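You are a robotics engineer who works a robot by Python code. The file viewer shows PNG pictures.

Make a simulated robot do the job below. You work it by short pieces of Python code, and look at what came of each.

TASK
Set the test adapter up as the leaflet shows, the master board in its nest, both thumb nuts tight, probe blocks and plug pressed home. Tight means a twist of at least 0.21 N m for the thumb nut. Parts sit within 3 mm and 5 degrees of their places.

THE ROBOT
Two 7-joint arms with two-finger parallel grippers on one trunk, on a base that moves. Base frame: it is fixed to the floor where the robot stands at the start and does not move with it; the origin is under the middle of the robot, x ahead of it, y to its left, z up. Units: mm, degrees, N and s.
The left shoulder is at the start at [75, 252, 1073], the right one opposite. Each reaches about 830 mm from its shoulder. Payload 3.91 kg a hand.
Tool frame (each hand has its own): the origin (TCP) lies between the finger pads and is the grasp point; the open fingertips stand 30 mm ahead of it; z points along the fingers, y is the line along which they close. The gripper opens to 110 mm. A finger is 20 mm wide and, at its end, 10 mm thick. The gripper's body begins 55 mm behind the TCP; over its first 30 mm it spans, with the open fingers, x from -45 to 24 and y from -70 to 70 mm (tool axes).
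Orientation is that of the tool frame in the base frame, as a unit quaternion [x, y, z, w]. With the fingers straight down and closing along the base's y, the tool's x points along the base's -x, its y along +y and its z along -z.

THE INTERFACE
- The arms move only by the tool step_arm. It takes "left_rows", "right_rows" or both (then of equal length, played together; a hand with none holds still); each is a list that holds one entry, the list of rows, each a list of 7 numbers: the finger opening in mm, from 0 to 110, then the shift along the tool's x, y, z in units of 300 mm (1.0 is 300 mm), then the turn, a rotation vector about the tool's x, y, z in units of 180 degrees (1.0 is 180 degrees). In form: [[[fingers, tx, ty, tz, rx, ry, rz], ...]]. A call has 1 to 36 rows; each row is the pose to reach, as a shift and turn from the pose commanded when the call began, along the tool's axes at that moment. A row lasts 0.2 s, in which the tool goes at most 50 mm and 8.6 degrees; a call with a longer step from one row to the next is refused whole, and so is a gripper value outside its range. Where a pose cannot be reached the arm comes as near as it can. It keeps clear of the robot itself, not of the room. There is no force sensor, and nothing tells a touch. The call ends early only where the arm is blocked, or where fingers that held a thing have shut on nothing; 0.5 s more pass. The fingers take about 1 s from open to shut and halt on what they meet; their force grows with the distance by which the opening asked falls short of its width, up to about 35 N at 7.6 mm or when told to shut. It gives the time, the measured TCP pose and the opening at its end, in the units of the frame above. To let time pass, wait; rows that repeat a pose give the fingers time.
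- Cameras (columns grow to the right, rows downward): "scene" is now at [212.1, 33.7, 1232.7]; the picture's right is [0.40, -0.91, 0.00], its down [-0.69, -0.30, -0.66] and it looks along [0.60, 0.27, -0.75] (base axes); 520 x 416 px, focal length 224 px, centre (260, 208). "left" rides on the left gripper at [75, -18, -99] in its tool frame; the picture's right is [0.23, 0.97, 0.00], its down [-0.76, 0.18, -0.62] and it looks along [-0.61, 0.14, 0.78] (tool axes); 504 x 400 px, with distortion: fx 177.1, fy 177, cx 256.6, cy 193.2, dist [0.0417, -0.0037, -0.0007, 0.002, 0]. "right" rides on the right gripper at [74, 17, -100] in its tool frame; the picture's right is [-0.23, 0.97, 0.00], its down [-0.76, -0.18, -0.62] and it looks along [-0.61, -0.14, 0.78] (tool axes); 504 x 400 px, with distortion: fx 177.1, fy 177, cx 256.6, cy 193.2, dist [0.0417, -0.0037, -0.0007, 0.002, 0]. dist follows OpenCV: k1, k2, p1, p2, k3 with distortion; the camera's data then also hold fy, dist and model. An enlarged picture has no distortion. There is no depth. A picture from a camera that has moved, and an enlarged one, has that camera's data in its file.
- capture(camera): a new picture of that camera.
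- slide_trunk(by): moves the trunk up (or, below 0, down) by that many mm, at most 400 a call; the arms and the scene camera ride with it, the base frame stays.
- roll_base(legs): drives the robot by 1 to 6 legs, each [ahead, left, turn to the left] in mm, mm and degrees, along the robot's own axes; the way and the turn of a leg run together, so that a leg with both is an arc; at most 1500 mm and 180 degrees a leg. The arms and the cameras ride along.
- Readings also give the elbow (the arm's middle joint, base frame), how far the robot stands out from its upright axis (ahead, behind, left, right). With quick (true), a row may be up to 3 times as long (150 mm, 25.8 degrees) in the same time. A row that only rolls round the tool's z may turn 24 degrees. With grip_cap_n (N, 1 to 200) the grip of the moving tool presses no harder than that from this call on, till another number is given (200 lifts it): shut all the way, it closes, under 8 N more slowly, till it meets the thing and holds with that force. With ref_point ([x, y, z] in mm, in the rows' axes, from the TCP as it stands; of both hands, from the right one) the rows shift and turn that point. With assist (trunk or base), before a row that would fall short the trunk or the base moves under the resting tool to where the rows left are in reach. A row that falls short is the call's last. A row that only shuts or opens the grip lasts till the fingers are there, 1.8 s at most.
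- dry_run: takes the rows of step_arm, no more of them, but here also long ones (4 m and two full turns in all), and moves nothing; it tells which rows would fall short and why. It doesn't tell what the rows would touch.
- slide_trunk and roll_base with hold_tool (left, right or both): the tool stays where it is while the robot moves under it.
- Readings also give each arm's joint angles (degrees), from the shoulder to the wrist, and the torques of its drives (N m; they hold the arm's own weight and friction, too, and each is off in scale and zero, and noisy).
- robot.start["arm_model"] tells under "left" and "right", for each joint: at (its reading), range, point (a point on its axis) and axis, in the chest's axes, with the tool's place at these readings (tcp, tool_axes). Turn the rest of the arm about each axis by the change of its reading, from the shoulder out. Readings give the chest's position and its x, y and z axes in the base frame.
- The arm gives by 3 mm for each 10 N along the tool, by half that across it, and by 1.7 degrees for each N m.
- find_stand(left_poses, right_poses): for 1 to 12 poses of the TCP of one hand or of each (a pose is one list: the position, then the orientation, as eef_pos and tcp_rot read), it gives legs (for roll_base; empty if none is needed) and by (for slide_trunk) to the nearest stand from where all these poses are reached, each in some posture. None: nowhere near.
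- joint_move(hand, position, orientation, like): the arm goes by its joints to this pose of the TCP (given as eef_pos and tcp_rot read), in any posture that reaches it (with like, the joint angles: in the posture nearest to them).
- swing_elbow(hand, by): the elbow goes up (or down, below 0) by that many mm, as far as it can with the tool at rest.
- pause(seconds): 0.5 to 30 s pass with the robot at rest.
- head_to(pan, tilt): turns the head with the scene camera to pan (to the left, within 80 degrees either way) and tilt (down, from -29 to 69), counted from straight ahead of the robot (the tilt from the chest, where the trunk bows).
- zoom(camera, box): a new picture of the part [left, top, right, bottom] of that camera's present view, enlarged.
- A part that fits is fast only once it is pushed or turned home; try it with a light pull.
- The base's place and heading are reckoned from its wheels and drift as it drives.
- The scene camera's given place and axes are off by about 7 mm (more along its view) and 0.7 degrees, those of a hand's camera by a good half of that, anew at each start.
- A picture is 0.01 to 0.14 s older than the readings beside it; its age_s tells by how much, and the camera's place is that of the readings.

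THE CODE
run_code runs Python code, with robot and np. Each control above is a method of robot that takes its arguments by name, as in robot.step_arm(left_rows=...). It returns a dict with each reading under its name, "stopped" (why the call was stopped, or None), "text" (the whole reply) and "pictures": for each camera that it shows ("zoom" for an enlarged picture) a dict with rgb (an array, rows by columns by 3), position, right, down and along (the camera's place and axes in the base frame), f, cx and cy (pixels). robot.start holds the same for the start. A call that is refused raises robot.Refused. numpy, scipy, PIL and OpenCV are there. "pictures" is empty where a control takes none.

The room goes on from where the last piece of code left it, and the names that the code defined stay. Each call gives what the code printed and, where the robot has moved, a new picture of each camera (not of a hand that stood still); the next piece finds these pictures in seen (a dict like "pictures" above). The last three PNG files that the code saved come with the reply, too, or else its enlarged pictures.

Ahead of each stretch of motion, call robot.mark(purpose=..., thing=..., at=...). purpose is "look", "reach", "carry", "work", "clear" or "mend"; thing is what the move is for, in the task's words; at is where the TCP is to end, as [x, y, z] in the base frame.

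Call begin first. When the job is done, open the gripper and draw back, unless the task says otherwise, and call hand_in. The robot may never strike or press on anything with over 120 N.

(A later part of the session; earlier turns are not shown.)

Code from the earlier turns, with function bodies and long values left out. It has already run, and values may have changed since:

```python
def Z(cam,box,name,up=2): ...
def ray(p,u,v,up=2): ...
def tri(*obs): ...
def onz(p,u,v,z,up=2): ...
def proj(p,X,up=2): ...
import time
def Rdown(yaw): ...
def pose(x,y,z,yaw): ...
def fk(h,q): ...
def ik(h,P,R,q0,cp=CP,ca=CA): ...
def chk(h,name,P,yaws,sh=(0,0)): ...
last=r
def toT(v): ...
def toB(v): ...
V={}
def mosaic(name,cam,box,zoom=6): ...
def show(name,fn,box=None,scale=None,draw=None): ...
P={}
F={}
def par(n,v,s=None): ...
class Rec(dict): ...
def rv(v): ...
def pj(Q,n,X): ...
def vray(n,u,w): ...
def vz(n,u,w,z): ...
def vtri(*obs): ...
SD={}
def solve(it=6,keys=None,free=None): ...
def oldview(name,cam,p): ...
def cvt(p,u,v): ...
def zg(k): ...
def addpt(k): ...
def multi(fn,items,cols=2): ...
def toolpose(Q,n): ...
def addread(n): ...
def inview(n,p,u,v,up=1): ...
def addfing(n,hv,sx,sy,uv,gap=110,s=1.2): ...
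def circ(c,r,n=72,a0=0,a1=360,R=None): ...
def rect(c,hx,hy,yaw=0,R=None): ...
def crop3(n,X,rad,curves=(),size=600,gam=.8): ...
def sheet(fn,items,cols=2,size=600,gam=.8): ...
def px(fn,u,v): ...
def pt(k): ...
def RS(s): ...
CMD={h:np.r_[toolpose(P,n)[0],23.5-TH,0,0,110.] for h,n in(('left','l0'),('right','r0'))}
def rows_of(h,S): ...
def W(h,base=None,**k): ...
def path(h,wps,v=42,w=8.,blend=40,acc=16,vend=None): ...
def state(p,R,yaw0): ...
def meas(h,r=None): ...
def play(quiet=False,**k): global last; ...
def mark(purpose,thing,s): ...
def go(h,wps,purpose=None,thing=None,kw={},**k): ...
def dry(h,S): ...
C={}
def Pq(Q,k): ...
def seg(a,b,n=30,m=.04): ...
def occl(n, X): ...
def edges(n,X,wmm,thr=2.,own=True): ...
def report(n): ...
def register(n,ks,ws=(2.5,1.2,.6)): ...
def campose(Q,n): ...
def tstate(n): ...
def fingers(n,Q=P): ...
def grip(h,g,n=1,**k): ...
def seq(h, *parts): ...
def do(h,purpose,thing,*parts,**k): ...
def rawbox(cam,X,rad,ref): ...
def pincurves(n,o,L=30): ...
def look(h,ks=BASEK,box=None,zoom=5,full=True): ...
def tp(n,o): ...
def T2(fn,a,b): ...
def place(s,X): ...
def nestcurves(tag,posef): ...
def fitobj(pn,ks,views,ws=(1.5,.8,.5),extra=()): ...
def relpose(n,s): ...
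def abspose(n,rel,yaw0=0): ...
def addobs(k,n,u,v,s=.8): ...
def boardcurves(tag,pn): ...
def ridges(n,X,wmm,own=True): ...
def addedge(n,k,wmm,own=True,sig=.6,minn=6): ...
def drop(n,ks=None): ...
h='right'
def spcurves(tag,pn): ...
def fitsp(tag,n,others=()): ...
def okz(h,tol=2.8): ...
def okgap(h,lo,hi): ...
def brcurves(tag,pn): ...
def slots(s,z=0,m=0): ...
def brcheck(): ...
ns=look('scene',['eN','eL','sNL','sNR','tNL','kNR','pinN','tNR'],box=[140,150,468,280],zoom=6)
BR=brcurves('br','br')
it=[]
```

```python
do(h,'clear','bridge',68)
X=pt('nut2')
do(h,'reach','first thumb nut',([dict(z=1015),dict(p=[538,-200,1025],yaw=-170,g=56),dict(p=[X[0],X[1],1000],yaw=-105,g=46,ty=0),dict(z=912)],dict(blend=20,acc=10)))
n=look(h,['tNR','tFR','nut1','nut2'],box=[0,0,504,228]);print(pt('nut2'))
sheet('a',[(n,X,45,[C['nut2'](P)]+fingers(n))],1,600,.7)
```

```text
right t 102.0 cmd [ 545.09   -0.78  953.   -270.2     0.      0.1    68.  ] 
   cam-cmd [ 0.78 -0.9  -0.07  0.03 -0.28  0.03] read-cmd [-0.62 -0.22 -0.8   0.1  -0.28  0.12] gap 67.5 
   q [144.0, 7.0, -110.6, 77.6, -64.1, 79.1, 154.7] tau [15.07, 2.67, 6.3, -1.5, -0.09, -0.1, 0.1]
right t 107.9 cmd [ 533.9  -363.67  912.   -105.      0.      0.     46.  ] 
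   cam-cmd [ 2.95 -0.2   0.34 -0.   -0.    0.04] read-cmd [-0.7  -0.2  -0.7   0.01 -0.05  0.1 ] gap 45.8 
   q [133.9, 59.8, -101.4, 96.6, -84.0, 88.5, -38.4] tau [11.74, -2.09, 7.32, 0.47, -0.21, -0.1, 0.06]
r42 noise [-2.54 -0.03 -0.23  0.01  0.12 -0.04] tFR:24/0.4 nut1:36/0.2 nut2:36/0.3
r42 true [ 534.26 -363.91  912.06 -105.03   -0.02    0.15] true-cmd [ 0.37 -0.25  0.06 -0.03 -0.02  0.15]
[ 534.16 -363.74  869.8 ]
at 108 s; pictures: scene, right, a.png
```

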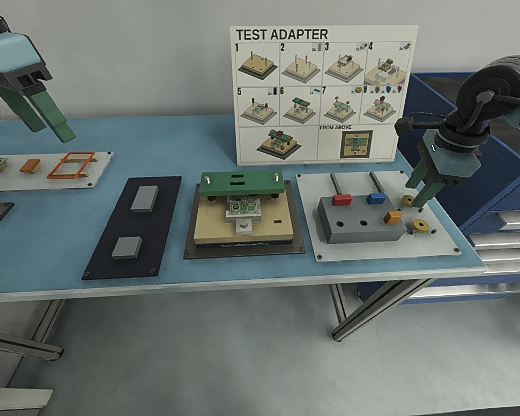

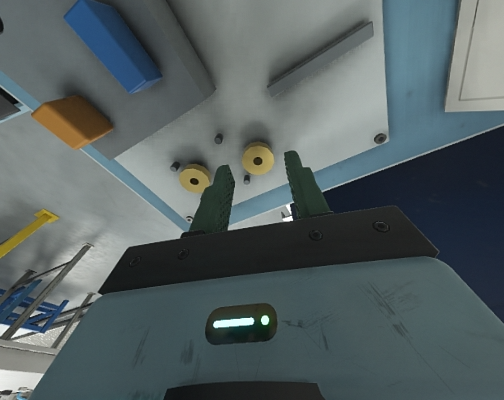

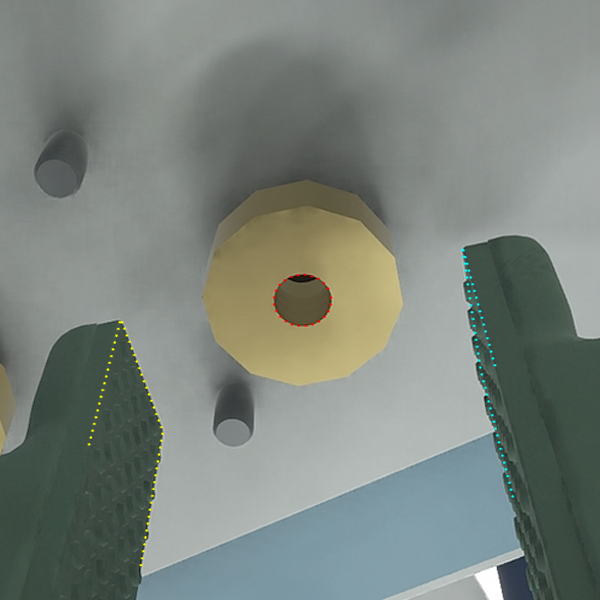

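```python
for c in('left','right','scene'): par('b_'+c,np.zeros(3),[2,2,.3] if c!='scene' else .01)
def campose(Q,n):
    v=V[n];m=Q['m_'+v['cam']]
    if 'n_'+n not in P: par('n_'+n,np.zeros(6),[.6]*3+[.12]*3)
    e=Q['n_'+n]
    pos=v['pos']+v['R']@m[:3]+e[:3]+Q['b_'+v['cam']];R=rv(e[3:])@v['R']@rv(m[3:])
    if v.get('pre'):
        o=Q['odo'];Ro=rv([0,0,o[2]]);pos=Ro@pos+np.r_[o[:2],0];R=Ro@R
    return pos,R
def toolpose(Q,n):
    v=V[n];e=Q['n_'+n];m=Q['mt_'+v['cam']]
    R=rv(e[3:])@v['R']@rv(m[3:]).T;return v['pos']+e[:3]+Q['b_'+v['cam']]-R@m[:3],R
_meas=meas
def meas(h,r=None):
    c,a=_meas(h,r);c[:3]+=P['b_'+h];return c,a
t=time.time();solve(4);print(time.time()-t,[(k,P[k]) for k in('b_left','b_right','mt_right','m_right','z_tan','fing')]);print(tstate(n),pt('nut2'),pt('postL'),pt('postR'))
e=pt('nut2')-tstate(n)[:3]
do(h,'reach','first thumb nut',([dict(d=[e[0]*.7,e[1]*.7],z=890,g=42)],dict(acc=6)));okz(h)
do(h,'reach','first thumb nut',15);okgap(h,26,31)
Y=pt('postL')
do(h,'carry','first thumb nut',([dict(z=965),dict(p=[538,-220,1020],yaw=-65),dict(p=[Y[0]+.4,Y[1]-.2,1020],yaw=40),dict(z=987)],dict(blend=22,acc=10)))
n=look(h,['eL','sFL','kFR','kFL','pinN','brx-','brx+'],box=[0,0,504,228])
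def nutcurves(tag):
    C[tag+'i']=lambda Q:place(Q[tag],circ([0,0,0],Q['r_nut'][0],36,0,350))
    ks=[tag+'i']
    for i in range(12):
        v=circ([0,0,0],15,2,30*i-15,30*i+15)
        if i not in(2,3,4,8,9,10): C[tag+str(i)]=lambda Q,v=v:place(Q[tag],seg(v[0],v[1],7,.15));ks.append(tag+str(i))
        if i in(5,6,7): C[tag+'b'+str(i)]=lambda Q,v=v:place(Q[tag],seg(v[0],v[1],7,.15)-[0,0,10]);ks.append(tag+'b'+str(i))
    return ks
def fitnut(tag,n,init=None,sd=[1,.5,1,1,.3,.3]):
    s=tstate(n);par(tag,np.r_[tp(n,[0,0,20.2]),s[3:]] if init is None else init,sd);ks=nutcurves(tag);fitobj(tag,ks,[n],ws=(1.2,.7,.4));print(tag,P[tag],SD[tag],'in hand',relpose(n,P[tag])[0],P[tag][3]-s[3]);cv=[C[k](P) for k in ks];drop(None,ks);return cv
cv=fitnut('nA',n);print(place(P['nA'],[0,0,-14])-pt('postL'))
ns=look('scene',['eN','eL','sNL','sNR','tNL','kNR','pinN'],box=[140,130,335,280],zoom=6,full=False)
sheet('a',[(m,pt('postL')+[0,0,10],30,cv+[C['postL'](P)]) for m in(n,ns)],2,650,.7)
```

```text
3.050332546234131 [('b_left', array([0.48, 0.21, 0.  ])), ('b_right', array([-1.65,  0.94,  0.02])), ('mt_right', array([  73.44,   17.51, -100.25,  -27.39,  -34.5 ,   98.78])), ('m_right', array([-1.65, -0.08, -4.93,  0.12,  0.02,  0.04])), ('z_tan', array([889.86])), ('fing', array([ 9.72,  0.83, 29.77]))]
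[ 533.33 -363.79  912.04 -105.     -0.03    0.09] [ 533.37 -363.55  869.85] [544.41  66.39 948.16] [544.12 -65.68 948.16]
right t 109.0 cmd [ 533.93 -363.5   890.   -105.      0.      0.     42.  ] 
   cam-cmd [-1.08 -0.19 -1.32 -0.01 -0.01  0.01] read-cmd [ 0.82 -0.81 -0.9   0.01 -0.05  0.1 ] gap 42.8 
   q [131.5, 59.8, -101.9, 96.7, -85.5, 86.1, -38.3] tau [11.89, -1.58, 7.2, 0.77, -0.17, -0.09, 0.12]
right t 109.6 cmd [ 533.93 -363.5   890.   -105.      0.      0.     15.  ] 
   cam-cmd [-1.03 -0.19 -1.24 -0.   -0.01 -0.02] read-cmd [ 0.82 -0.81 -0.9   0.01 -0.05  0.1 ] gap 26.9 
   q [131.5, 59.8, -101.9, 96.7, -85.5, 86.1, -38.3] tau [12.12, -0.86, 7.29, 0.89, -0.06, 0.01, 0.14]
right t 114.9 cmd [544.81  66.19 987.    40.     0.     0.    15.  ] 
   cam-cmd [ 0.39  0.8   0.25 -0.25  0.05  0.04] read-cmd [ 1.16  2.62  0.2  -0.33  0.    0.  ] gap 27.2 
   q [132.5, -2.9, -87.3, 63.4, -81.2, 96.7, -152.2] tau [16.54, 1.57, 6.37, 0.65, -0.12, -0.06, 0.17]
r43 noise [-0.43  1.19 -0.13 -0.12 -0.03 -0.14] eL:45/0.2 sFL:13/0.7 pinN:20/0.2 brx-:60/0.5 brx+:47/0.2
r43 true [544.93  67.65 987.09  39.6    0.02   0.01] true-cmd [ 0.11  1.46  0.09 -0.4   0.02  0.01]
nA [544.78  67.44 966.5   45.49   0.74  -0.8 ] [0.09 0.05 0.16 0.46 0.2  0.19] in hand [ 0.25 -0.07 20.6 ] 5.8893754375626415
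[0.55 1.22 4.34]
s44 noise [-0.02  0.09 -0.01 -0.02 -0.   -0.01] eN:60/0.0 eL:40/0.0 sNL:24/0.0 sNR:24/0.0 tNL:24/0.2 kNR:24/0.2 pinN:36/0.2
at 115 s; pictures: scene, right, a.png
```

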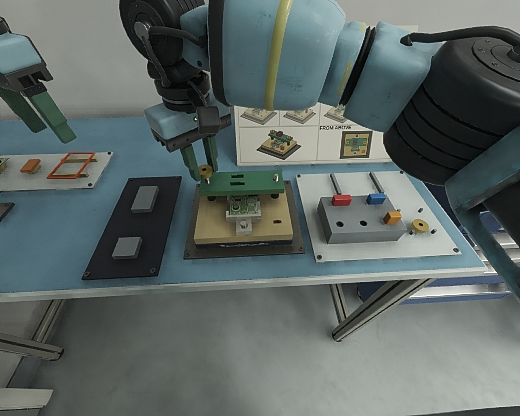

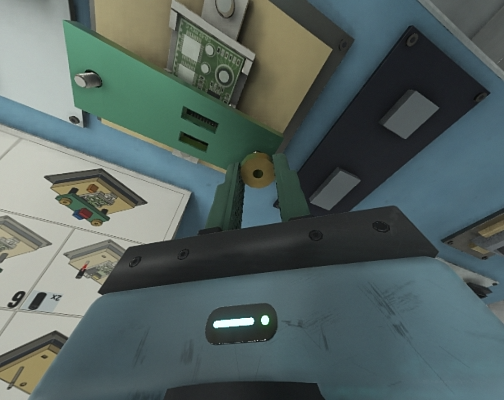

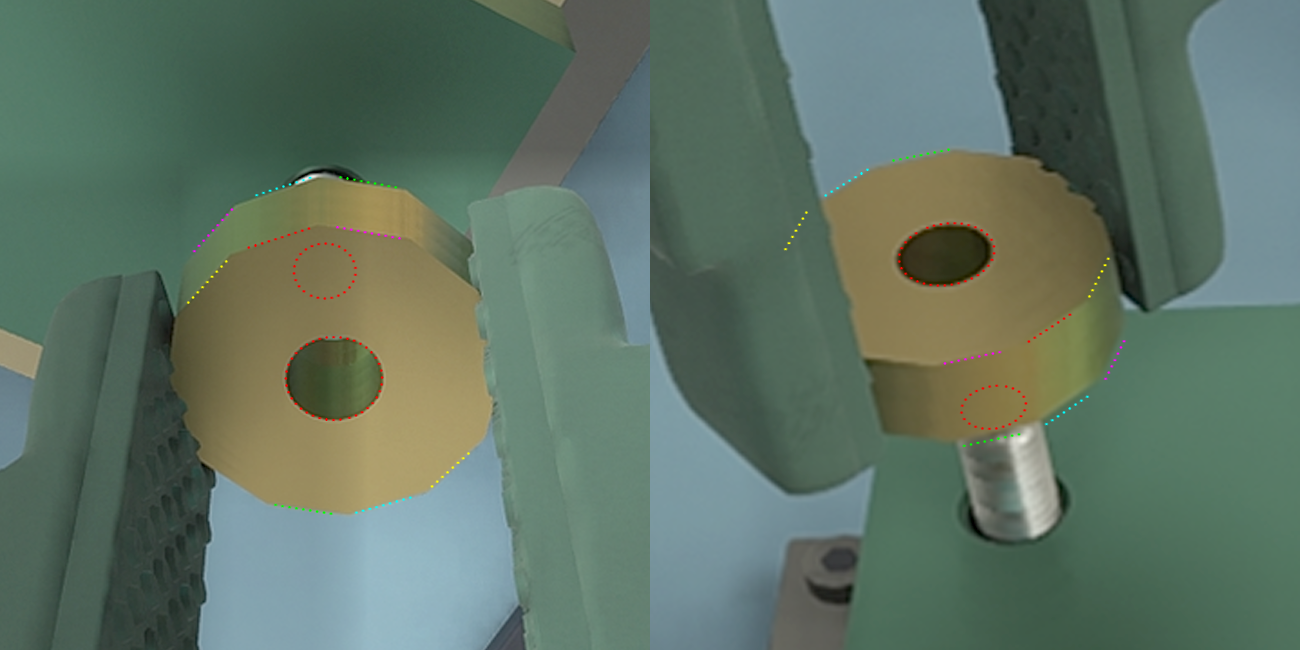

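```python
drop('r43');P['n_r43'][:]=0
drop('s41',BR)
register('r43',['eL','kFR','kNR','sNL','kFL','postR','nnsa-','nnsb-'],ws=(2,1,.5))
nl=look('left',['eL','sNL','kFL'],box=[0,0,300,200],full=False)
fitobj('br',['brx+','bry-','brx-'],['r43','s44'],ws=(.5,.3));solve(3);report('r43');print(P['br'],tstate('r43'))
par('nA',np.r_[P['nA'][:3],47,0,0],[1,1,1,3,.5,.5]);ks=nutcurves('nA');fitobj('nA',ks,['r43'],ws=(1,.5));fitobj('nA',ks,['r43','s44'],ws=(.6,.4));drop('s44',['nA1','nA0'])
solve(2);print(P['nA'],SD['nA'],relpose('r43',P['nA'])[0],place(P['nA'],[0,0,-14])-pt('postL'))
cv=[C[k](P) for k in ks]
sheet('a',[(m,pt('postL')+[0,0,10],30,cv+[C['postL'](P)]) for m in(nl,'s44')],2,650,.7)
```

```text
r43 noise [-0.46  1.34 -0.3  -0.15  0.01 -0.03] eL:43/0.2 kNR:24/0.2 sNL:24/0.3 postR:36/0.2 nnsa-:10/0.3
l45 noise [ 0.07  0.24 -0.2   0.07  0.02  0.07] eL:60/0.0 sNL:24/0.2 kFL:24/0.2
l45 true [ 569.78  301.32 1059.02  -28.07    0.07    0.08] true-cmd [-0.22  1.32 -0.98 -0.07 -0.18  0.08]
r43 noise [-0.41  1.05 -0.33 -0.08  0.01 -0.02] eL:43/0.2 kNR:24/0.3 sNL:24/0.3 postR:36/0.1 nnsa-:10/0.3 brx+:47/0.2 bry-:24/0.0 brx-:60/0.3
[543.85   0.41 935.8   -0.19   0.1   -0.03] [544.8   67.96 986.86  39.73  -0.04   0.04]
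[544.57  67.78 966.45  47.45   1.03  -0.18] [0.14 0.1  0.18 0.46 0.21 0.19] [ 0.35 -0.04 20.43] [0.16 1.61 4.32]
at 115 s; pictures: a.png
```

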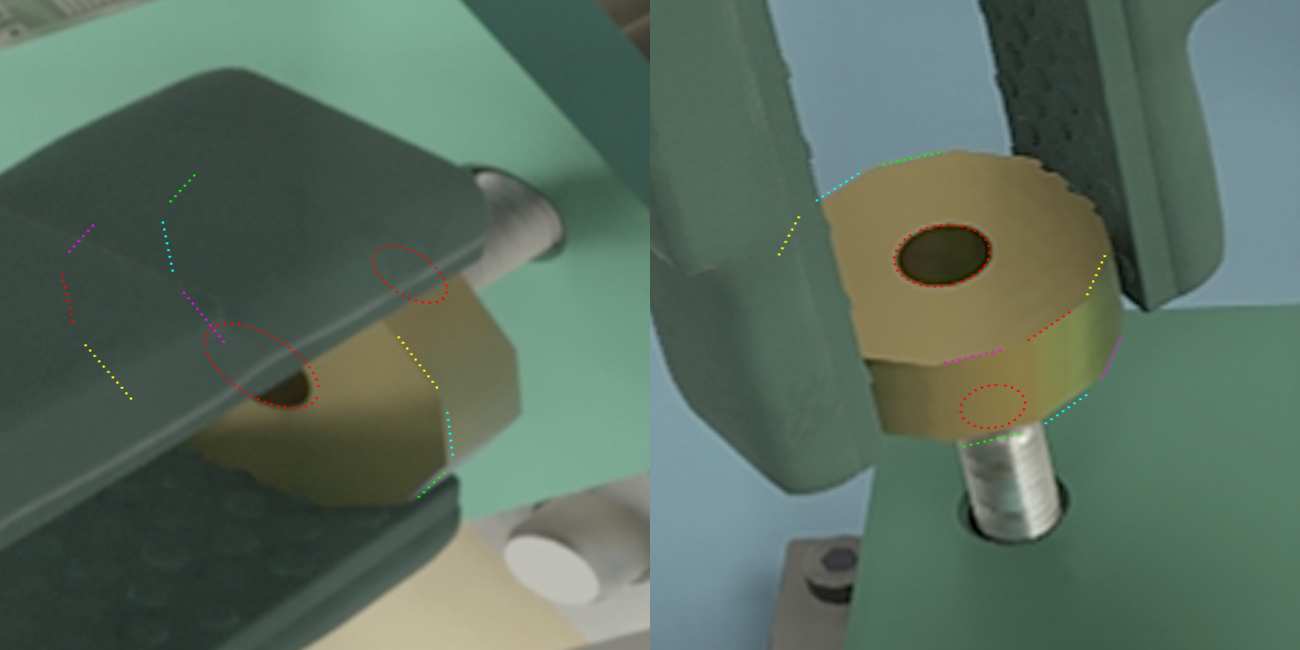

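```python
drop(None,ks)
KL=['eL','kNR','sNL','postR','brx+','bry-','pinN']
relA=relpose('r43',P['nA'])
do(h,'carry','first thumb nut',([dict(d=[-.2,-1.2,-1.5]),dict(d=[0,0,-8])],dict(acc=1.5,v=2.2,blend=.5)))
n=look(h,KL,box=[40,0,460,228])
cv=fitnut('nB',n,abspose(n,relA,47));print(place(P['nB'],[0,0,-14])-pt('postL'))
sheet('a',[(n,pt('postL')+[0,0,8],26,cv+[C['postL'](P)])],1,600,.7)
```

```text
right t 116.6 cmd [544.61  64.99 977.5   40.     0.     0.    15.  ] 
   cam-cmd [-0.82  2.06 -0.01  0.19  0.01 -0.1 ] read-cmd [ 0.97 -0.15 -0.7   0.24 -0.11 -0.02] gap 27.2 
   q [131.6, -2.3, -87.7, 64.6, -81.7, 95.9, -152.2] tau [16.46, 1.57, 6.5, 0.3, -0.19, 0.1, 0.09]
r46 noise [ 0.86 -0.78 -0.11 -0.02  0.08 -0.05] eL:38/0.2 kNR:24/0.4 sNL:24/0.1 postR:36/0.2 brx+:49/0.1 bry-:24/0.2 pinN:20/0.2
r46 true [544.59  66.15 977.22  40.14  -0.01  -0.01] true-cmd [-0.02  1.15 -0.28  0.14 -0.01 -0.01]
nB [544.72  66.04 956.1   47.7    1.38  -0.87] [0.08 0.04 0.16 0.44 0.19 0.2 ] in hand [-0.03 -0.16 21.12] 7.556089591506414
[ 0.48 -0.03 -6.01]
at 117 s; pictures: scene, right, a.png
```

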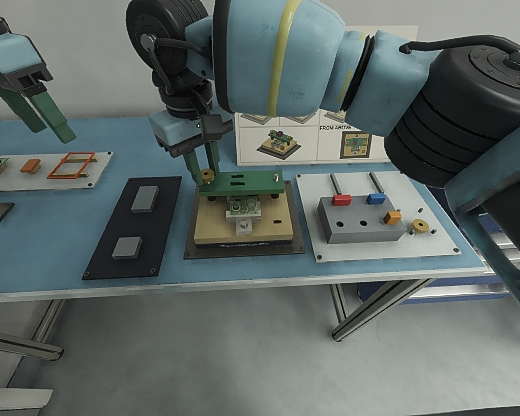

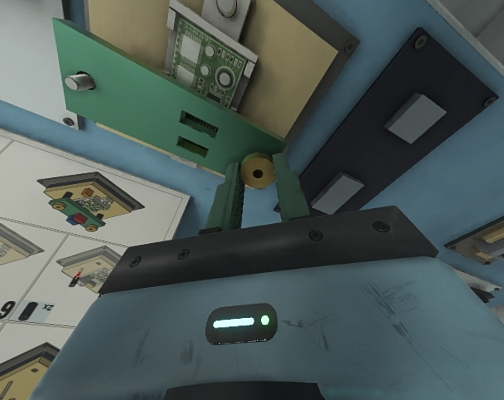

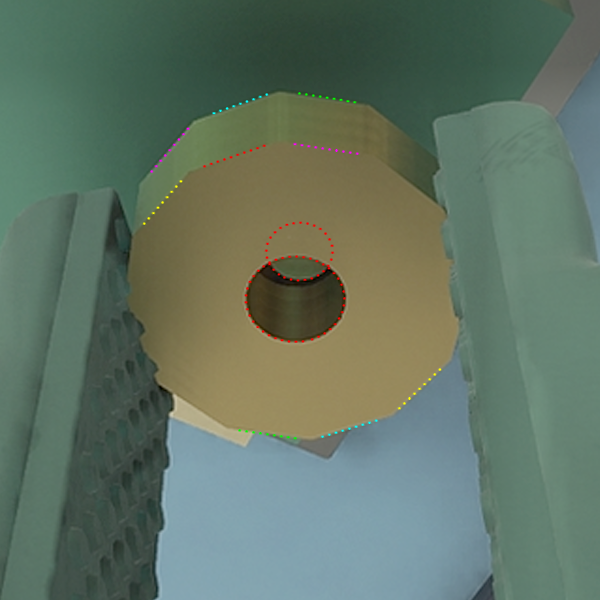

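```python
do(h,'carry','first thumb nut',([dict(d=[0,0,-5.5])],dict(acc=1.5,v=2.2)))
n=look(h,KL,box=[40,0,460,228])
cv=fitnut('nC',n,abspose(n,relA,47));print(place(P['nC'],[0,0,-14])-pt('postL'))
def taus(h,N=12):
    T=[]
    for i in range(N):
        r=robot.capture(camera=h)
        if h+'_joint torques' not in r: return None
        T.append(r[h+'_joint torques'])
    return np.mean(T,0),np.std(T,0)
print(taus(h))
sheet('a',[(n,pt('postL')+[0,0,8],26,cv+[C['postL'](P)])],1,600,.7)
```

```text
right t 117.6 cmd [544.61  64.99 972.    40.     0.     0.    15.  ] 
   cam-cmd [ 0.74  1.45  3.6   0.24  0.1  -0.1 ] read-cmd [ 0.37  0.98  3.7   0.24  0.02 -0.11] gap 27.2 
   q [131.3, -2.3, -87.8, 64.7, -81.9, 95.6, -152.2] tau [13.5, 1.65, 4.07, 0.49, 0.04, 0.61, 0.08]
r47 noise [-0.61  0.27 -0.61 -0.02  0.   -0.02] eL:39/0.0 kNR:24/0.2 sNL:24/0.3 postR:36/0.0 brx+:49/0.1 bry-:24/0.0 pinN:18/0.1
r47 true [544.77  66.64 975.01  40.22   0.07  -0.09] true-cmd [ 0.15  1.64  3.01  0.22  0.07 -0.09]
nC [545.01  66.64 953.69  47.92   1.33  -0.83] [0.08 0.04 0.16 0.44 0.19 0.19] in hand [-0.15 -0.15 21.32] 7.694375217828679
[ 0.75  0.57 -8.42]
None
at 118 s; pictures: scene, a.png
```

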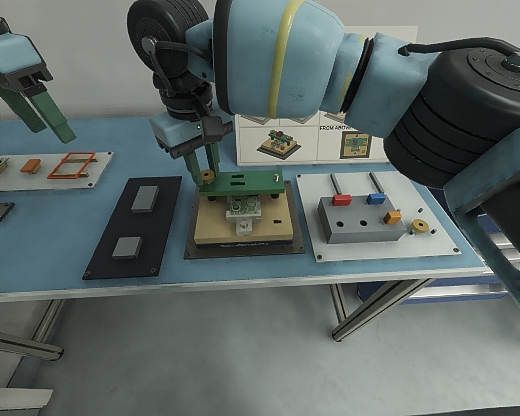

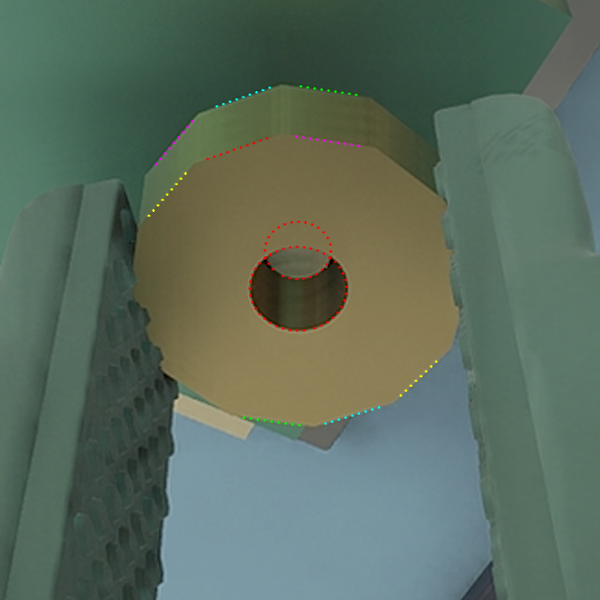

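```python
def roll(h,dyaw,step=20,acc=8):
    for n in range(1,200):
        i=np.arange(n);st=np.minimum(np.minimum((i+.8)*acc,(n-i-.4)*acc),step)
        if st.sum()>=abs(dyaw): break
    return np.array([W(h,yaw=CMD[h][3]+u) for u in np.cumsum(st)/st.sum()*dyaw])
_rows_of=rows_of
def rows_of(h,S):
    R=_rows_of(h,S)
    for r,s in zip(R,S):
        if abs(s[3]-CMD[h][3])>170:
            v=np.array(r[4:]);want=-(s[3]-CMD[h][3])/180
            if v[2]*want<0: v=v*(1-2/np.linalg.norm(v));r[4:]=[float(x) for x in v]
    return R
def turn(h,dyaw,thing,purpose='work',pre=None,**k):
    S=[]
    c0=CMD[h].copy()
    if pre is not None: S=[W(h,d=pre)];CMD[h]=S[0].copy()
    S=np.array(S+list(roll(h,dyaw,**k)));CMD[h]=c0
    mark(purpose,thing,S[-1]);return play(**{h:S})
turn(h,-157.5,'first thumb nut',pre=[-.2,.4,.3],step=16,acc=6)
n=look(h,['eL','eF','sFL','kFR','kNR','sNL','pinF','postR'],box=[0,0,504,228])
cv=fitnut('nD',n,abspose(n,relpose('r47',P['nC']),CMD[h][3]));print(place(P['nD'],[0,0,-14])-pt('postL'))
sheet('a',[(n,pt('postL')+[0,0,8],26,cv+[C['postL'](P)])],1,600,.7)
```

```text
right t 120.9 cmd [ 544.41   65.39  972.3  -117.5     0.      0.     15.  ] 
   cam-cmd [-0.57  1.56  3.32  0.12 -0.03 -0.05] read-cmd [ 0.3   0.48  1.6  -0.06  0.    0.  ] gap 27.2 
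   q [136.2, -2.4, -96.1, 65.0, -74.0, 90.3, 4.5] tau [14.33, 2.07, 4.88, -0.18, -0.17, -0.27, 0.18]
r48 noise [ 0.39 -0.74 -1.34 -0.08  0.03  0.01] eL:60/0.1 eF:60/0.1 sFL:24/0.2 kNR:24/0.2 sNL:24/0.2 pinF:36/0.2
r48 true [ 544.19   66.06  974.43 -117.38   -0.09   -0.06] true-cmd [-0.23  0.67  2.13  0.12 -0.09 -0.06]
nD [ 543.94   65.88  953.02 -109.78   -1.58    0.46] [0.07 0.07 0.16 0.43 0.17 0.21] in hand [-0.26 -0.17 21.41] 7.599551168878193
[-0.66 -0.91 -9.07]
at 121 s; pictures: scene, right, a.png
```

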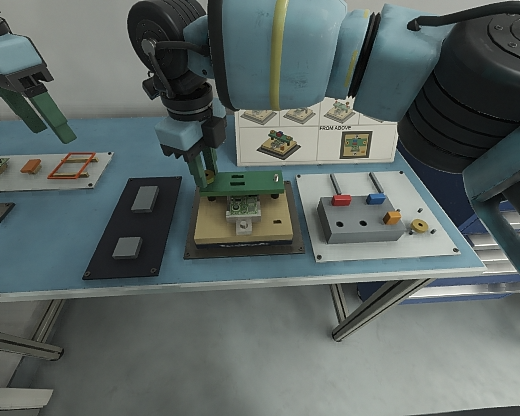

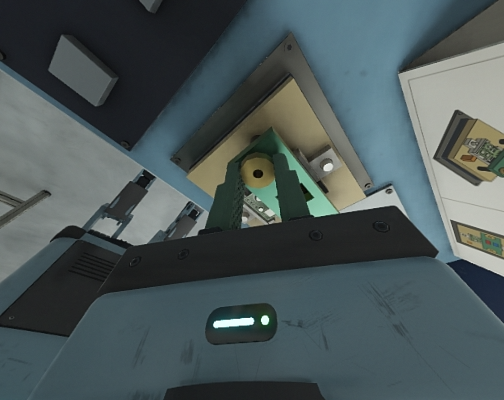

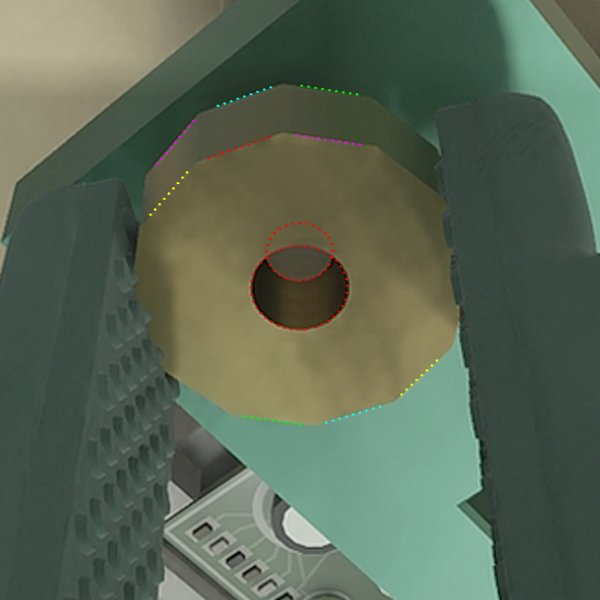

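```python
turn(h,-157.5,'first thumb nut',step=20)
def unwind(h,thing,dyaw=315,d=[0,0,0],g=38):
    c0=CMD[h].copy();S=[W(h,g=g)];CMD[h]=S[0].copy()
    S+=list(roll(h,dyaw,step=23.5,acc=12));CMD[h]=S[-1].copy()
    if np.any(d): S.append(W(h,d=d))
    CMD[h]=c0;mark('work',thing,S[-1]);return play(**{h:np.array(S)})
unwind(h,'first thumb nut')
n=look(h,KL,box=[40,0,460,228])
cv=fitnut('nE',n,np.r_[P['p_postL'],952.6,47.7,0,0],[.4,.4,2,5,1,1]);print(P['nE'][:3]-pt('postL'))
sheet('a',[(n,pt('postL')+[0,0,8],28,cv+[C['postL'](P)])],1,600,.7)
```

```text
right t 123.2 cmd [ 544.41   65.39  972.3  -275.      0.      0.     15.  ] 
   cam-cmd [ 0.42  2.17  1.13  0.26  0.04 -0.02] read-cmd [0.31 1.01 1.6  0.29 0.1  0.06] gap 27.2 
   q [145.3, -4.6, -110.9, 64.7, -58.6, 81.2, 157.6] tau [13.72, 3.29, 3.42, -1.62, -0.03, 0.51, 0.22]
right t 127.1 cmd [544.41  65.39 972.3   40.     0.     0.    38.  ] 
   cam-cmd [ 0.27  0.5   0.96  0.23 -0.07 -0.11] read-cmd [-1.06  0.08 -0.9   0.15 -0.11 -0.02] gap 38.1 
   q [131.4, -2.2, -88.0, 65.2, -81.9, 95.6, -151.9] tau [16.45, 1.42, 6.09, 0.42, -0.06, 0.11, 0.14]
r49 noise [-0.65 -0.12 -1.1  -0.05  0.02 -0.02] eL:37/0.1 kNR:24/0.3 sNL:24/0.2 postR:36/0.1 brx+:50/0.2 bry-:24/0.1 pinN:20/0.1
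r49 true [544.04  65.64 972.06  40.2   -0.13  -0.06] true-cmd [-0.37  0.25 -0.24  0.2  -0.13 -0.06]
nE [544.68  66.47 953.26  45.42   0.72  -1.43] [0.11 0.06 0.2  0.65 0.32 0.31] in hand [-1.04  0.27 18.79] 5.228708585613198
[0.2  0.08 5.16]
at 127 s; pictures: scene, right, a.png
```

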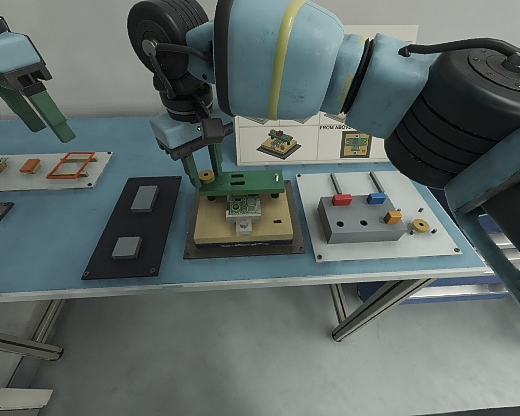

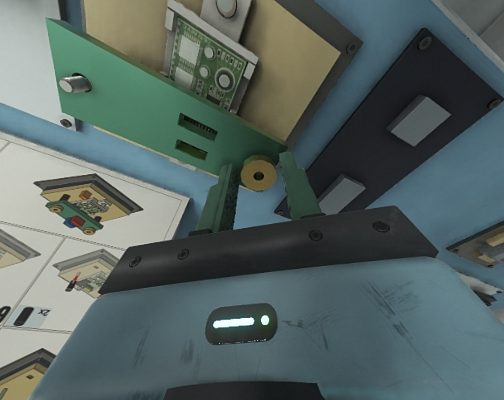

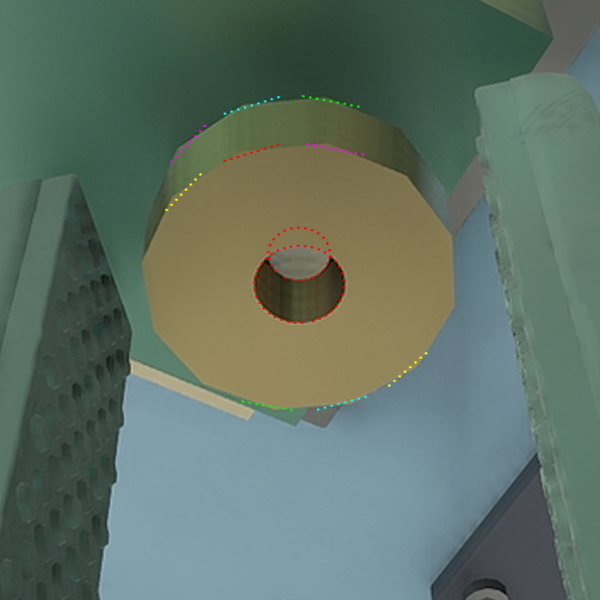

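```python
NT=[0]
def nutstate(n,post,z,yaw,three=True,fn='a'):
    NT[0]+=1;tag='nt%d_'%NT[0];ty=CMD['right'][3];y=ty+(yaw-ty+15)%30-15
    par(tag,np.r_[P['p_'+post],z,y,0,0],[.3,.3,2,5,.3,.3]);ks=nutcurves(tag);vs=[n]
    fitobj(tag,ks,[n],ws=(1.2,.7,.4))
    if three:
        vs.append(look('scene',['eN','eL','eR','sNL','sNR','tNL','kNR','pinN','brx-'],box=[140,150,335,280],zoom=6,full=False))
        vs.append(look('left',['eL','sNL','kFL','bry+','brx+'],box=[0,0,300,200],full=False))
        for m in vs[1:]: addedge(m,tag+'i',.6)
        solve(4,[k for k in F if k[0]=='e' and k[2] in ks],lambda m:m==tag)
    print(tag,P[tag],SD[tag],'rel post',P[tag][:3]-pt(post),'yaw - expected',P[tag][3]-y)
    cv=[C[k](P) for k in ks];drop(None,ks)
    sheet(fn,[(m,pt(post)+[0,0,2],26,cv+[C[post](P)]) for m in vs],len(vs),480,.7);return P[tag]
s=nutstate(n,'postL',952.6,47.7-315)
```

```text
s50 noise [ 0.05 -0.03  0.02  0.01  0.01  0.01] eN:60/0.0 eL:53/0.0 eR:60/0.0 sNL:24/0.1 sNR:24/0.0 tNL:24/0.0 kNR:24/0.0 pinN:36/0.2 brx-:60/0.0
l51 noise [-0.56  0.31 -0.59  0.12  0.02  0.04] eL:60/0.2 sNL:24/0.2 kFL:24/0.4 bry+:19/0.2 brx+:15/0.2
l51 true [ 569.88  300.9  1059.41  -28.06    0.19    0.12] true-cmd [-0.12  0.9  -0.59 -0.06 -0.06  0.12]
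nt1_ [544.94  66.62 952.82  32.91   0.53  -0.98] [0.04 0.03 0.07 0.5  0.2  0.16] rel post [0.46 0.23 4.72] yaw - expected 0.20911504384870483
at 127 s; pictures: a.png
```

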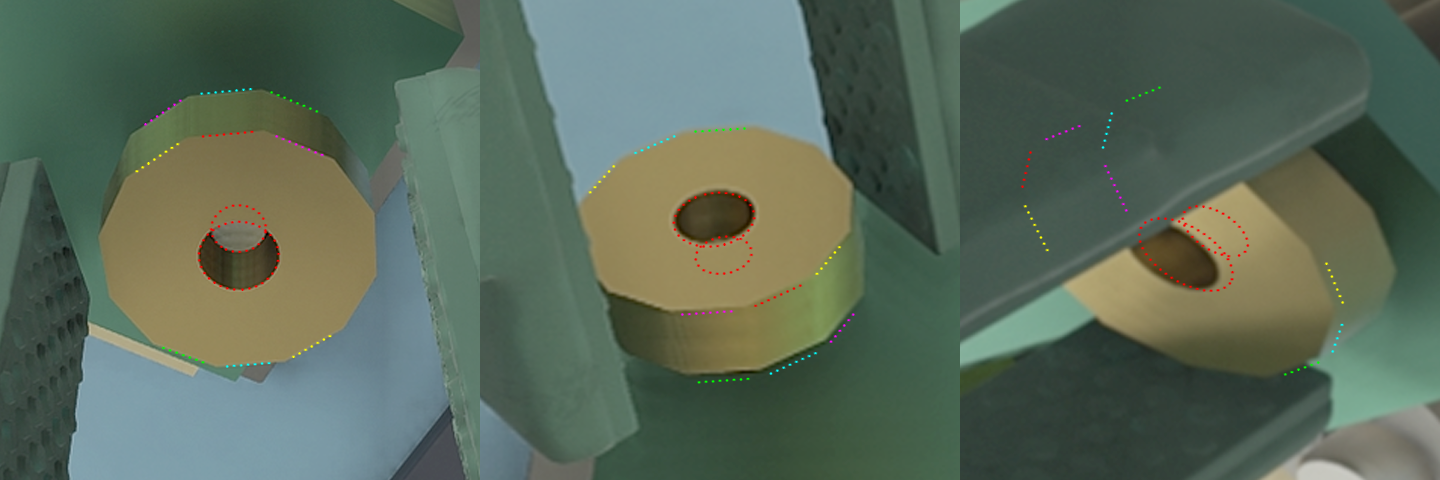

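```python
def nutcurves(tag):
    C[tag+'i']=lambda Q:place(Q[tag],circ([0,0,0],Q['r_nut'][0],36,0,350))
    ks=[tag+'i']
    for i in range(12):
        v=circ([0,0,0],15,2,30*i-15,30*i+15)
        if i not in(2,3,4,8,9,10): C[tag+str(i)]=lambda Q,v=v:place(Q[tag],seg(v[0],v[1],7,.15));ks.append(tag+str(i))
        if i in(5,6,7): C[tag+'b'+str(i)]=lambda Q,v=v:place(Q[tag],seg(v[0],v[1],7,.15)-[0,0,9]);ks.append(tag+'b'+str(i))
    return ks
for m,y in(('r47',47.8),('r48',-109.8),('r49',32.8)):
    fitnut('nX',m,np.r_[P['p_postL'],954,y,0,0],[.4,.4,2,5,.5,.5]);print(P['nX'][:3]-pt('postL'))
cv=fitnut('nX',m,np.r_[P['p_postL'],953.4,y,0,0],[.4,.4,2,5,.5,.5])
sheet('a',[(m,pt('postL')+[0,0,2],26,cv) for m in('r49','s50','l51')],3,480,.7)
```

```text
nX [544.    66.17 955.46  47.72  -0.09  -0.03] [0.09 0.05 0.16 0.47 0.24 0.23] in hand [ 0.9   0.14 19.51] 7.50141010373563
[-0.48 -0.22  7.36]
nX [ 544.76   66.74  954.91 -109.9     0.14    0.12] [0.07 0.07 0.16 0.47 0.19 0.26] in hand [ 0.87  0.16 19.5 ] 7.482720418176967
[0.28 0.34 6.82]
nX [544.02  66.15 954.39  32.87  -0.21   0.08] [0.09 0.05 0.17 0.48 0.24 0.2 ] in hand [-0.32  0.44 17.66] -7.327892722438776
[-0.46 -0.24  6.3 ]
nX [544.01  66.14 954.42  32.84  -0.25   0.06] [0.09 0.05 0.17 0.48 0.25 0.2 ] in hand [-0.31  0.44 17.63] -7.355826239212405
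at 127 s; pictures: a.png
```

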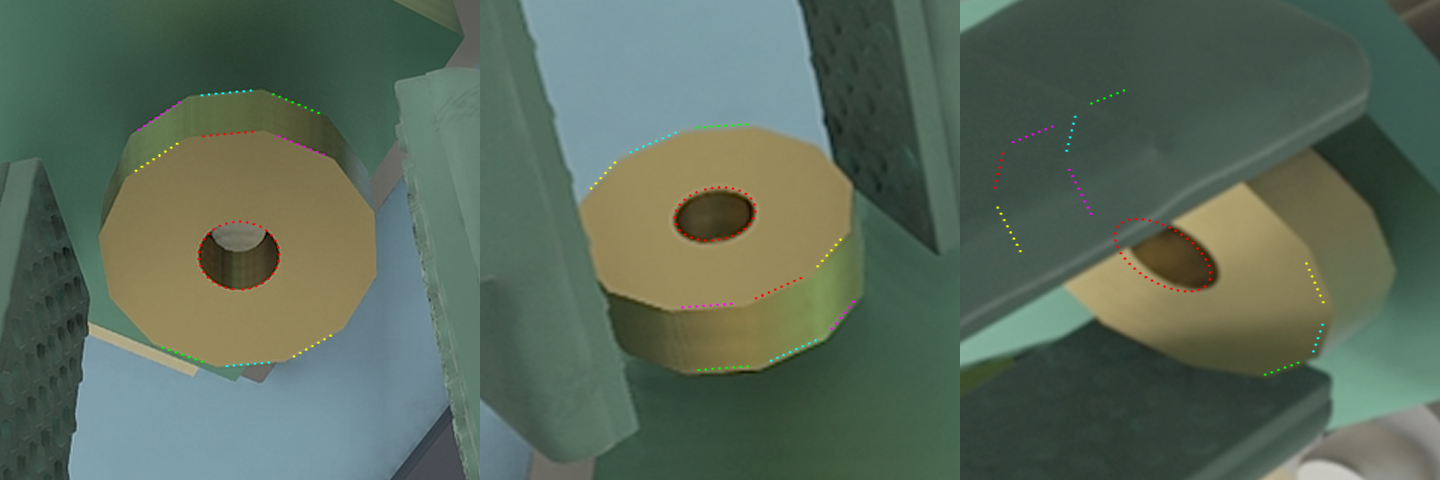

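```python
def nutcurves(tag):
    C[tag+'i']=lambda Q:place(Q[tag],circ([0,0,0],Q['r_nut'][0],36,0,350))
    ks=[tag+'i']
    for i in range(12):
        v=circ([0,0,0],15.11,2,30*i-15,30*i+15)
        if i not in(2,3,4,8,9,10): C[tag+str(i)]=lambda Q,v=v:place(Q[tag],seg(v[0],v[1],7,.15));ks.append(tag+str(i))
        if i in(5,6,7): C[tag+'b'+str(i)]=lambda Q,v=v:place(Q[tag],seg(v[0],v[1],7,.15)-[0,0,9]);ks.append(tag+'b'+str(i))
    return ks
def stroke(thing,dyaw=-315,d=None,step=22,**k):
    c0=CMD[h].copy();S=[]
    if d is not None: S.append(W(h,d=d));CMD[h]=S[-1].copy()
    S.append(W(h,g=15));CMD[h]=S[-1].copy();S+=list(roll(h,dyaw,step=step,acc=10));CMD[h]=c0
    mark('work',thing,S[-1]);play(**{h:np.array(S)},**k);okgap(h,25,31)
T='first thumb nut'
stroke(T,d=[.3,.5,-1]);assert abs(last['right_joint torques'][6]-.13)<.25
unwind(h,T)
stroke(T);assert abs(last['right_joint torques'][6]-.13)<.25
unwind(h,T)
n=look(h,KL,box=[40,0,460,228])
s=nutstate(n,'postL',951.4,32.8-630)
```

```text
right t 131.4 cmd [ 544.71   65.89  971.3  -275.      0.      0.     15.  ] 
   cam-cmd [ 0.12  0.01 -0.98 -0.17  0.04 -0.14] read-cmd [ 1.13  0.58 -1.7  -0.12  0.12 -0.2 ] gap 27.1 
   q [144.7, -4.4, -110.3, 65.2, -59.7, 81.1, 158.6] tau [17.03, 4.94, 5.01, -2.12, -0.33, 0.33, 0.19]
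right t 135.4 cmd [544.71  65.89 971.3   40.     0.     0.    38.  ] 
   cam-cmd [-0.4  -0.19  0.12 -0.03 -0.11  0.03] read-cmd [ 0.3   0.93  0.4  -0.01  0.    0.  ] gap 37.9 
   q [131.1, -2.2, -87.7, 64.9, -82.2, 95.7, -151.9] tau [16.01, 1.95, 6.06, 0.44, -0.12, 0.0, 0.1]
right t 140.0 cmd [ 544.71   65.89  971.3  -275.      0.      0.     15.  ] 
   cam-cmd [-0.38 -0.11 -1.41 -0.12 -0.01  0.04] read-cmd [ 0.03 -0.47 -1.8  -0.12 -0.06  0.1 ] gap 26.9 
   q [144.1, -4.3, -109.7, 65.0, -60.3, 81.7, 158.7] tau [16.85, 4.19, 6.39, -2.65, -0.27, -0.09, 0.02]
right t 144.2 cmd [544.71  65.89 971.3   40.     0.     0.    38.  ] 
   cam-cmd [-1.11 -0.79 -0.64 -0.13  0.03 -0.02] read-cmd [ 1.05 -0.36 -1.1  -0.17  0.02 -0.11] gap 37.9 
   q [130.7, -2.1, -87.6, 65.2, -82.6, 95.6, -151.7] tau [16.49, 1.39, 6.34, 0.33, -0.06, -0.05, 0.18]
r52 noise [ 1.13  0.2   0.3   0.01 -0.05  0.06] eL:40/0.1 kNR:24/0.3 sNL:24/0.3 postR:36/0.1 brx+:50/0.2 bry-:24/0.1 pinN:18/0.2
r52 true [544.82  65.41 970.96  39.92   0.03  -0.06] true-cmd [ 0.11 -0.49 -0.34 -0.08  0.03 -0.06]
s53 noise [-0.05 -0.01  0.01 -0.   -0.01  0.  ] eN:59/0.0 eL:51/0.0 eR:60/0.0 sNL:24/0.2 sNR:24/0.0 tNL:24/0.0 kNR:24/0.1 pinN:36/0.5 brx-:60/0.0
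l54 noise [-0.44  0.24 -0.64  0.12  0.04  0.03] eL:60/0.0 sNL:24/0.2 kFL:24/0.4 bry+:20/0.2 brx+:16/0.1
l54 true [ 569.9   301.06 1059.25  -28.06    0.18    0.14] true-cmd [-0.1   1.06 -0.75 -0.06 -0.07  0.14]
nt2_ [544.39  66.38 951.5   32.39  -0.1    0.24] [0.04 0.03 0.06 0.47 0.19 0.16] rel post [-0.09 -0.01  3.41] yaw - expected -0.4075344919759232
at 144 s; pictures: scene, a.png
```

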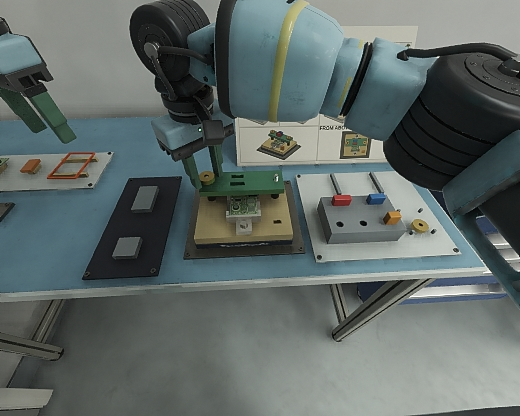

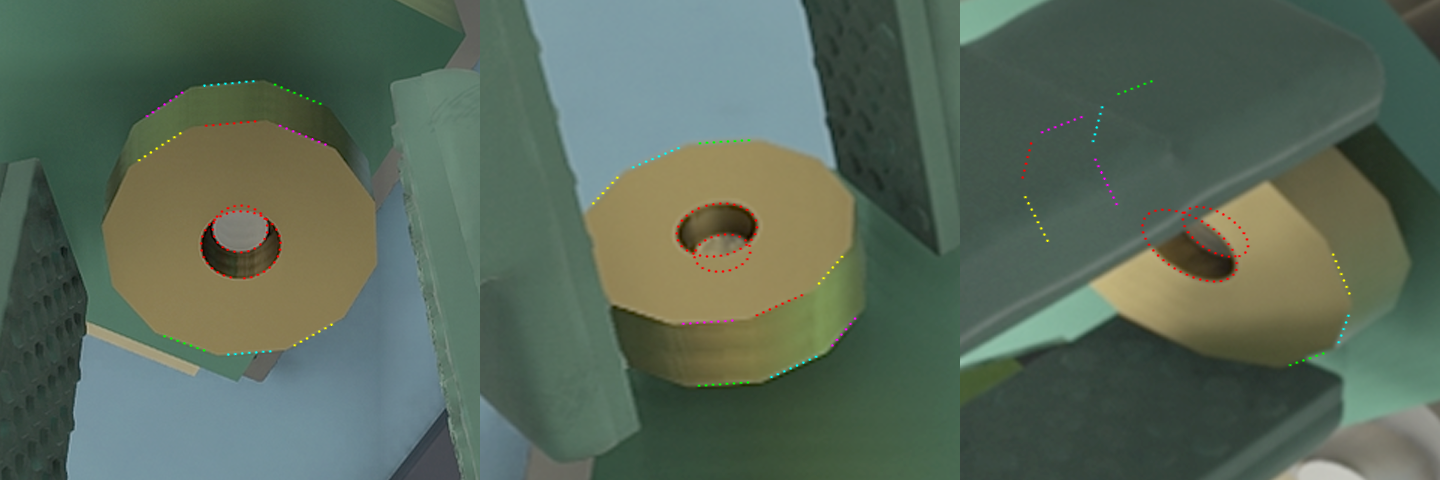

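```python
stroke(T,d=[0,.3,-.4],grip_cap_n=18);assert abs(last['right_joint torques'][6]-.13)<.2
unwind(h,T,dyaw=270)
n=look(h,['eL','eF','sFL','kFR','postR','bry-','pinN'],box=[0,0,460,228])
s=nutstate(n,'postL',950.4,32.5-315)
```

```text
right t 149.0 cmd [ 544.71   66.19  970.9  -275.      0.      0.     15.  ] 
   cam-cmd [ 0.63  0.71 -1.74  0.01  0.24  0.09] read-cmd [-0.89  0.38 -1.2  -0.12  0.2   0.12] gap 27.1 
   q [143.7, -4.0, -108.9, 65.1, -61.0, 82.0, 158.8] tau [18.6, 4.85, 5.39, -3.72, -0.71, 0.17, 0.2]
right t 152.7 cmd [544.71  66.19 970.9   -5.     0.     0.    38.  ] 
   cam-cmd [ 0.04  0.09 -0.42  0.26 -0.03 -0.06] read-cmd [-0.16  0.07 -0.9   0.2   0.03  0.11] gap 38.4 
   q [132.2, -2.3, -89.8, 64.8, -80.3, 94.3, -107.3] tau [15.78, 1.4, 6.43, 0.17, -0.09, 0.04, 0.16]
r55 noise [-0.25  0.36 -0.02 -0.04 -0.06  0.01] eL:43/0.0 eF:31/1.0 kFR:24/0.2 postR:36/0.4 bry-:24/0.3 pinN:36/0.3
r55 true [544.68  66.53 970.55  -4.75  -0.05  -0.08] true-cmd [-0.04  0.34 -0.35  0.25 -0.05 -0.08]
s56 noise [-0.04  0.08 -0.02 -0.01 -0.    0.  ] eN:59/0.0 eL:49/0.0 eR:60/0.0 sNL:24/0.2 sNR:24/0.0 tNL:24/0.2 kNR:24/0.0 pinN:36/0.2 brx-:60/0.0
l57 noise [-0.48  0.22 -0.67  0.11  0.02  0.02] eL:60/0.0 sNL:24/0.2 kFL:24/0.2 bry+:14/0.0 brx+:15/0.0
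l57 true [ 569.91  300.84 1059.26  -28.08    0.19    0.13] true-cmd [-0.09  0.84 -0.74 -0.08 -0.06  0.13]
nt3_ [544.45  66.36 950.38 -12.59   0.06   0.24] [0.05 0.03 0.09 0.47 0.21 0.14] rel post [-0.03 -0.01  2.28] yaw - expected -0.08800166496767226
at 153 s; pictures: scene, right, a.png
```

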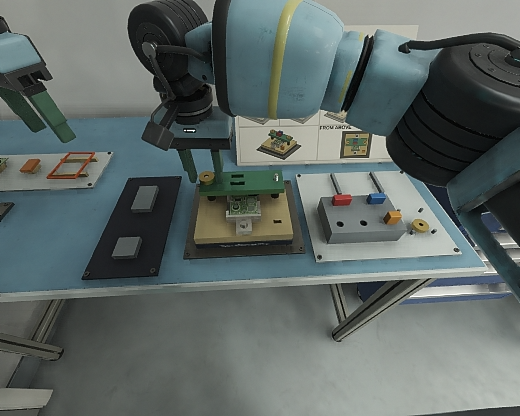

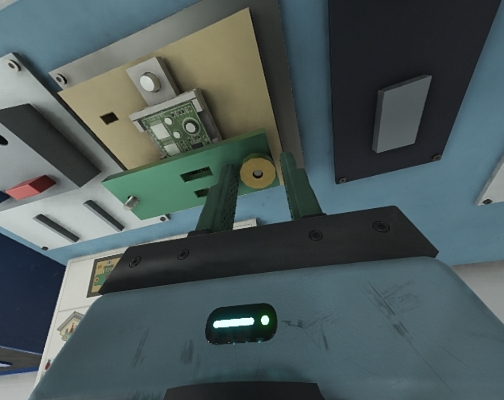

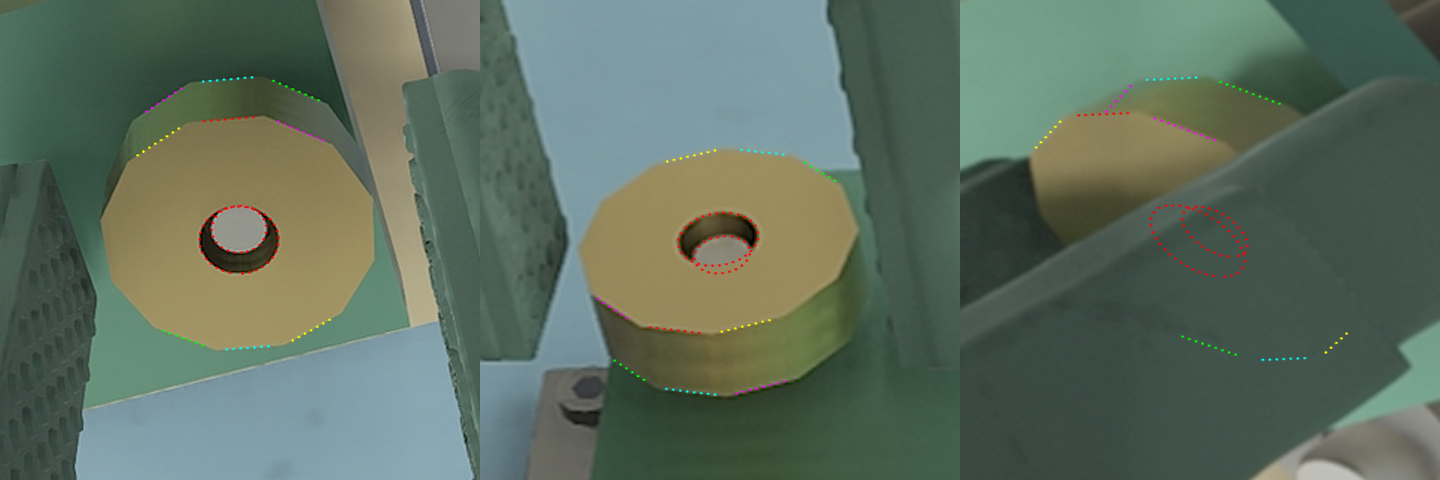

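```python
drop('r55',['eF'])
stroke(T,dyaw=-85,step=18)
while last['right_joint torques'][6]-.13<.17 and CMD[h][3]>-250:
    turn(h,-25,T,step=10,acc=8)
```

```text
right t 155.3 cmd [544.71  66.19 970.9  -90.     0.     0.    15.  ] 
   cam-cmd [ 0.48  0.56 -0.76  0.16  0.01  0.26] read-cmd [ 0.67 -0.28 -0.9   0.06 -0.03  0.25] gap 27.4 
   q [134.8, -2.3, -94.2, 65.0, -76.0, 91.4, -22.7] tau [16.68, 2.44, 6.13, -0.47, -0.08, -0.09, 0.17]
right t 156.4 cmd [ 544.71   66.19  970.9  -115.      0.      0.     15.  ] 
   cam-cmd [-1.83  0.31 -1.   -0.08  0.08  0.26] read-cmd [ 0.58 -0.24 -1.   -0.04  0.07  0.15] gap 27.4 
   q [135.5, -2.3, -95.3, 65.1, -74.8, 90.6, 2.3] tau [16.67, 2.08, 5.72, -0.59, -0.09, -0.08, 0.19]
right t 157.6 cmd [ 544.71   66.19  970.9  -140.      0.      0.     15.  ] 
   cam-cmd [-0.55  0.81 -2.09 -0.07  0.11  0.18] read-cmd [ 0.49 -0.21 -1.   -0.01  0.1   0.13] gap 27.4 
   q [136.3, -2.3, -96.6, 65.1, -73.5, 89.7, 27.0] tau [17.38, 2.9, 6.49, -1.84, -0.65, -0.41, 0.17]
right t 158.7 cmd [ 544.71   66.19  970.9  -165.      0.      0.     15.  ] 
   cam-cmd [-1.14  0.91 -1.53  0.06  0.17  0.08] read-cmd [ 0.44 -0.07 -1.1   0.07  0.12  0.11] gap 27.4 
   q [137.1, -2.5, -98.0, 65.1, -72.1, 88.8, 51.6] tau [17.78, 3.47, 6.61, -2.21, -0.73, -0.34, 0.16]
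right t 159.8 cmd [ 544.71   66.19  970.9  -190.      0.      0.     15.  ] 
   cam-cmd [ 0.12  0.8  -0.52  0.33  0.32  0.28] read-cmd [ 0.47  0.02 -1.2   0.45  0.21  0.3 ] gap 27.4 
   q [138.0, -2.6, -99.5, 65.0, -70.5, 87.8, 75.9] tau [17.93, 2.95, 6.17, -2.5, -0.56, -0.44, 0.24]
right t 161.6 cmd [ 544.71   66.19  970.9  -215.      0.      0.     15.  ] 
   cam-cmd [ 0.66 -0.7  -0.49  0.27  0.11  0.04] read-cmd [ 0.75 -0.1  -0.8   0.42  0.16  0.05] gap 28.6 
   q [139.9, -3.0, -102.6, 65.1, -67.6, 85.9, 100.3] tau [17.23, 3.54, 6.37, -1.8, -0.17, -0.17, 0.31]
at 162 s; pictures: scene, right
```

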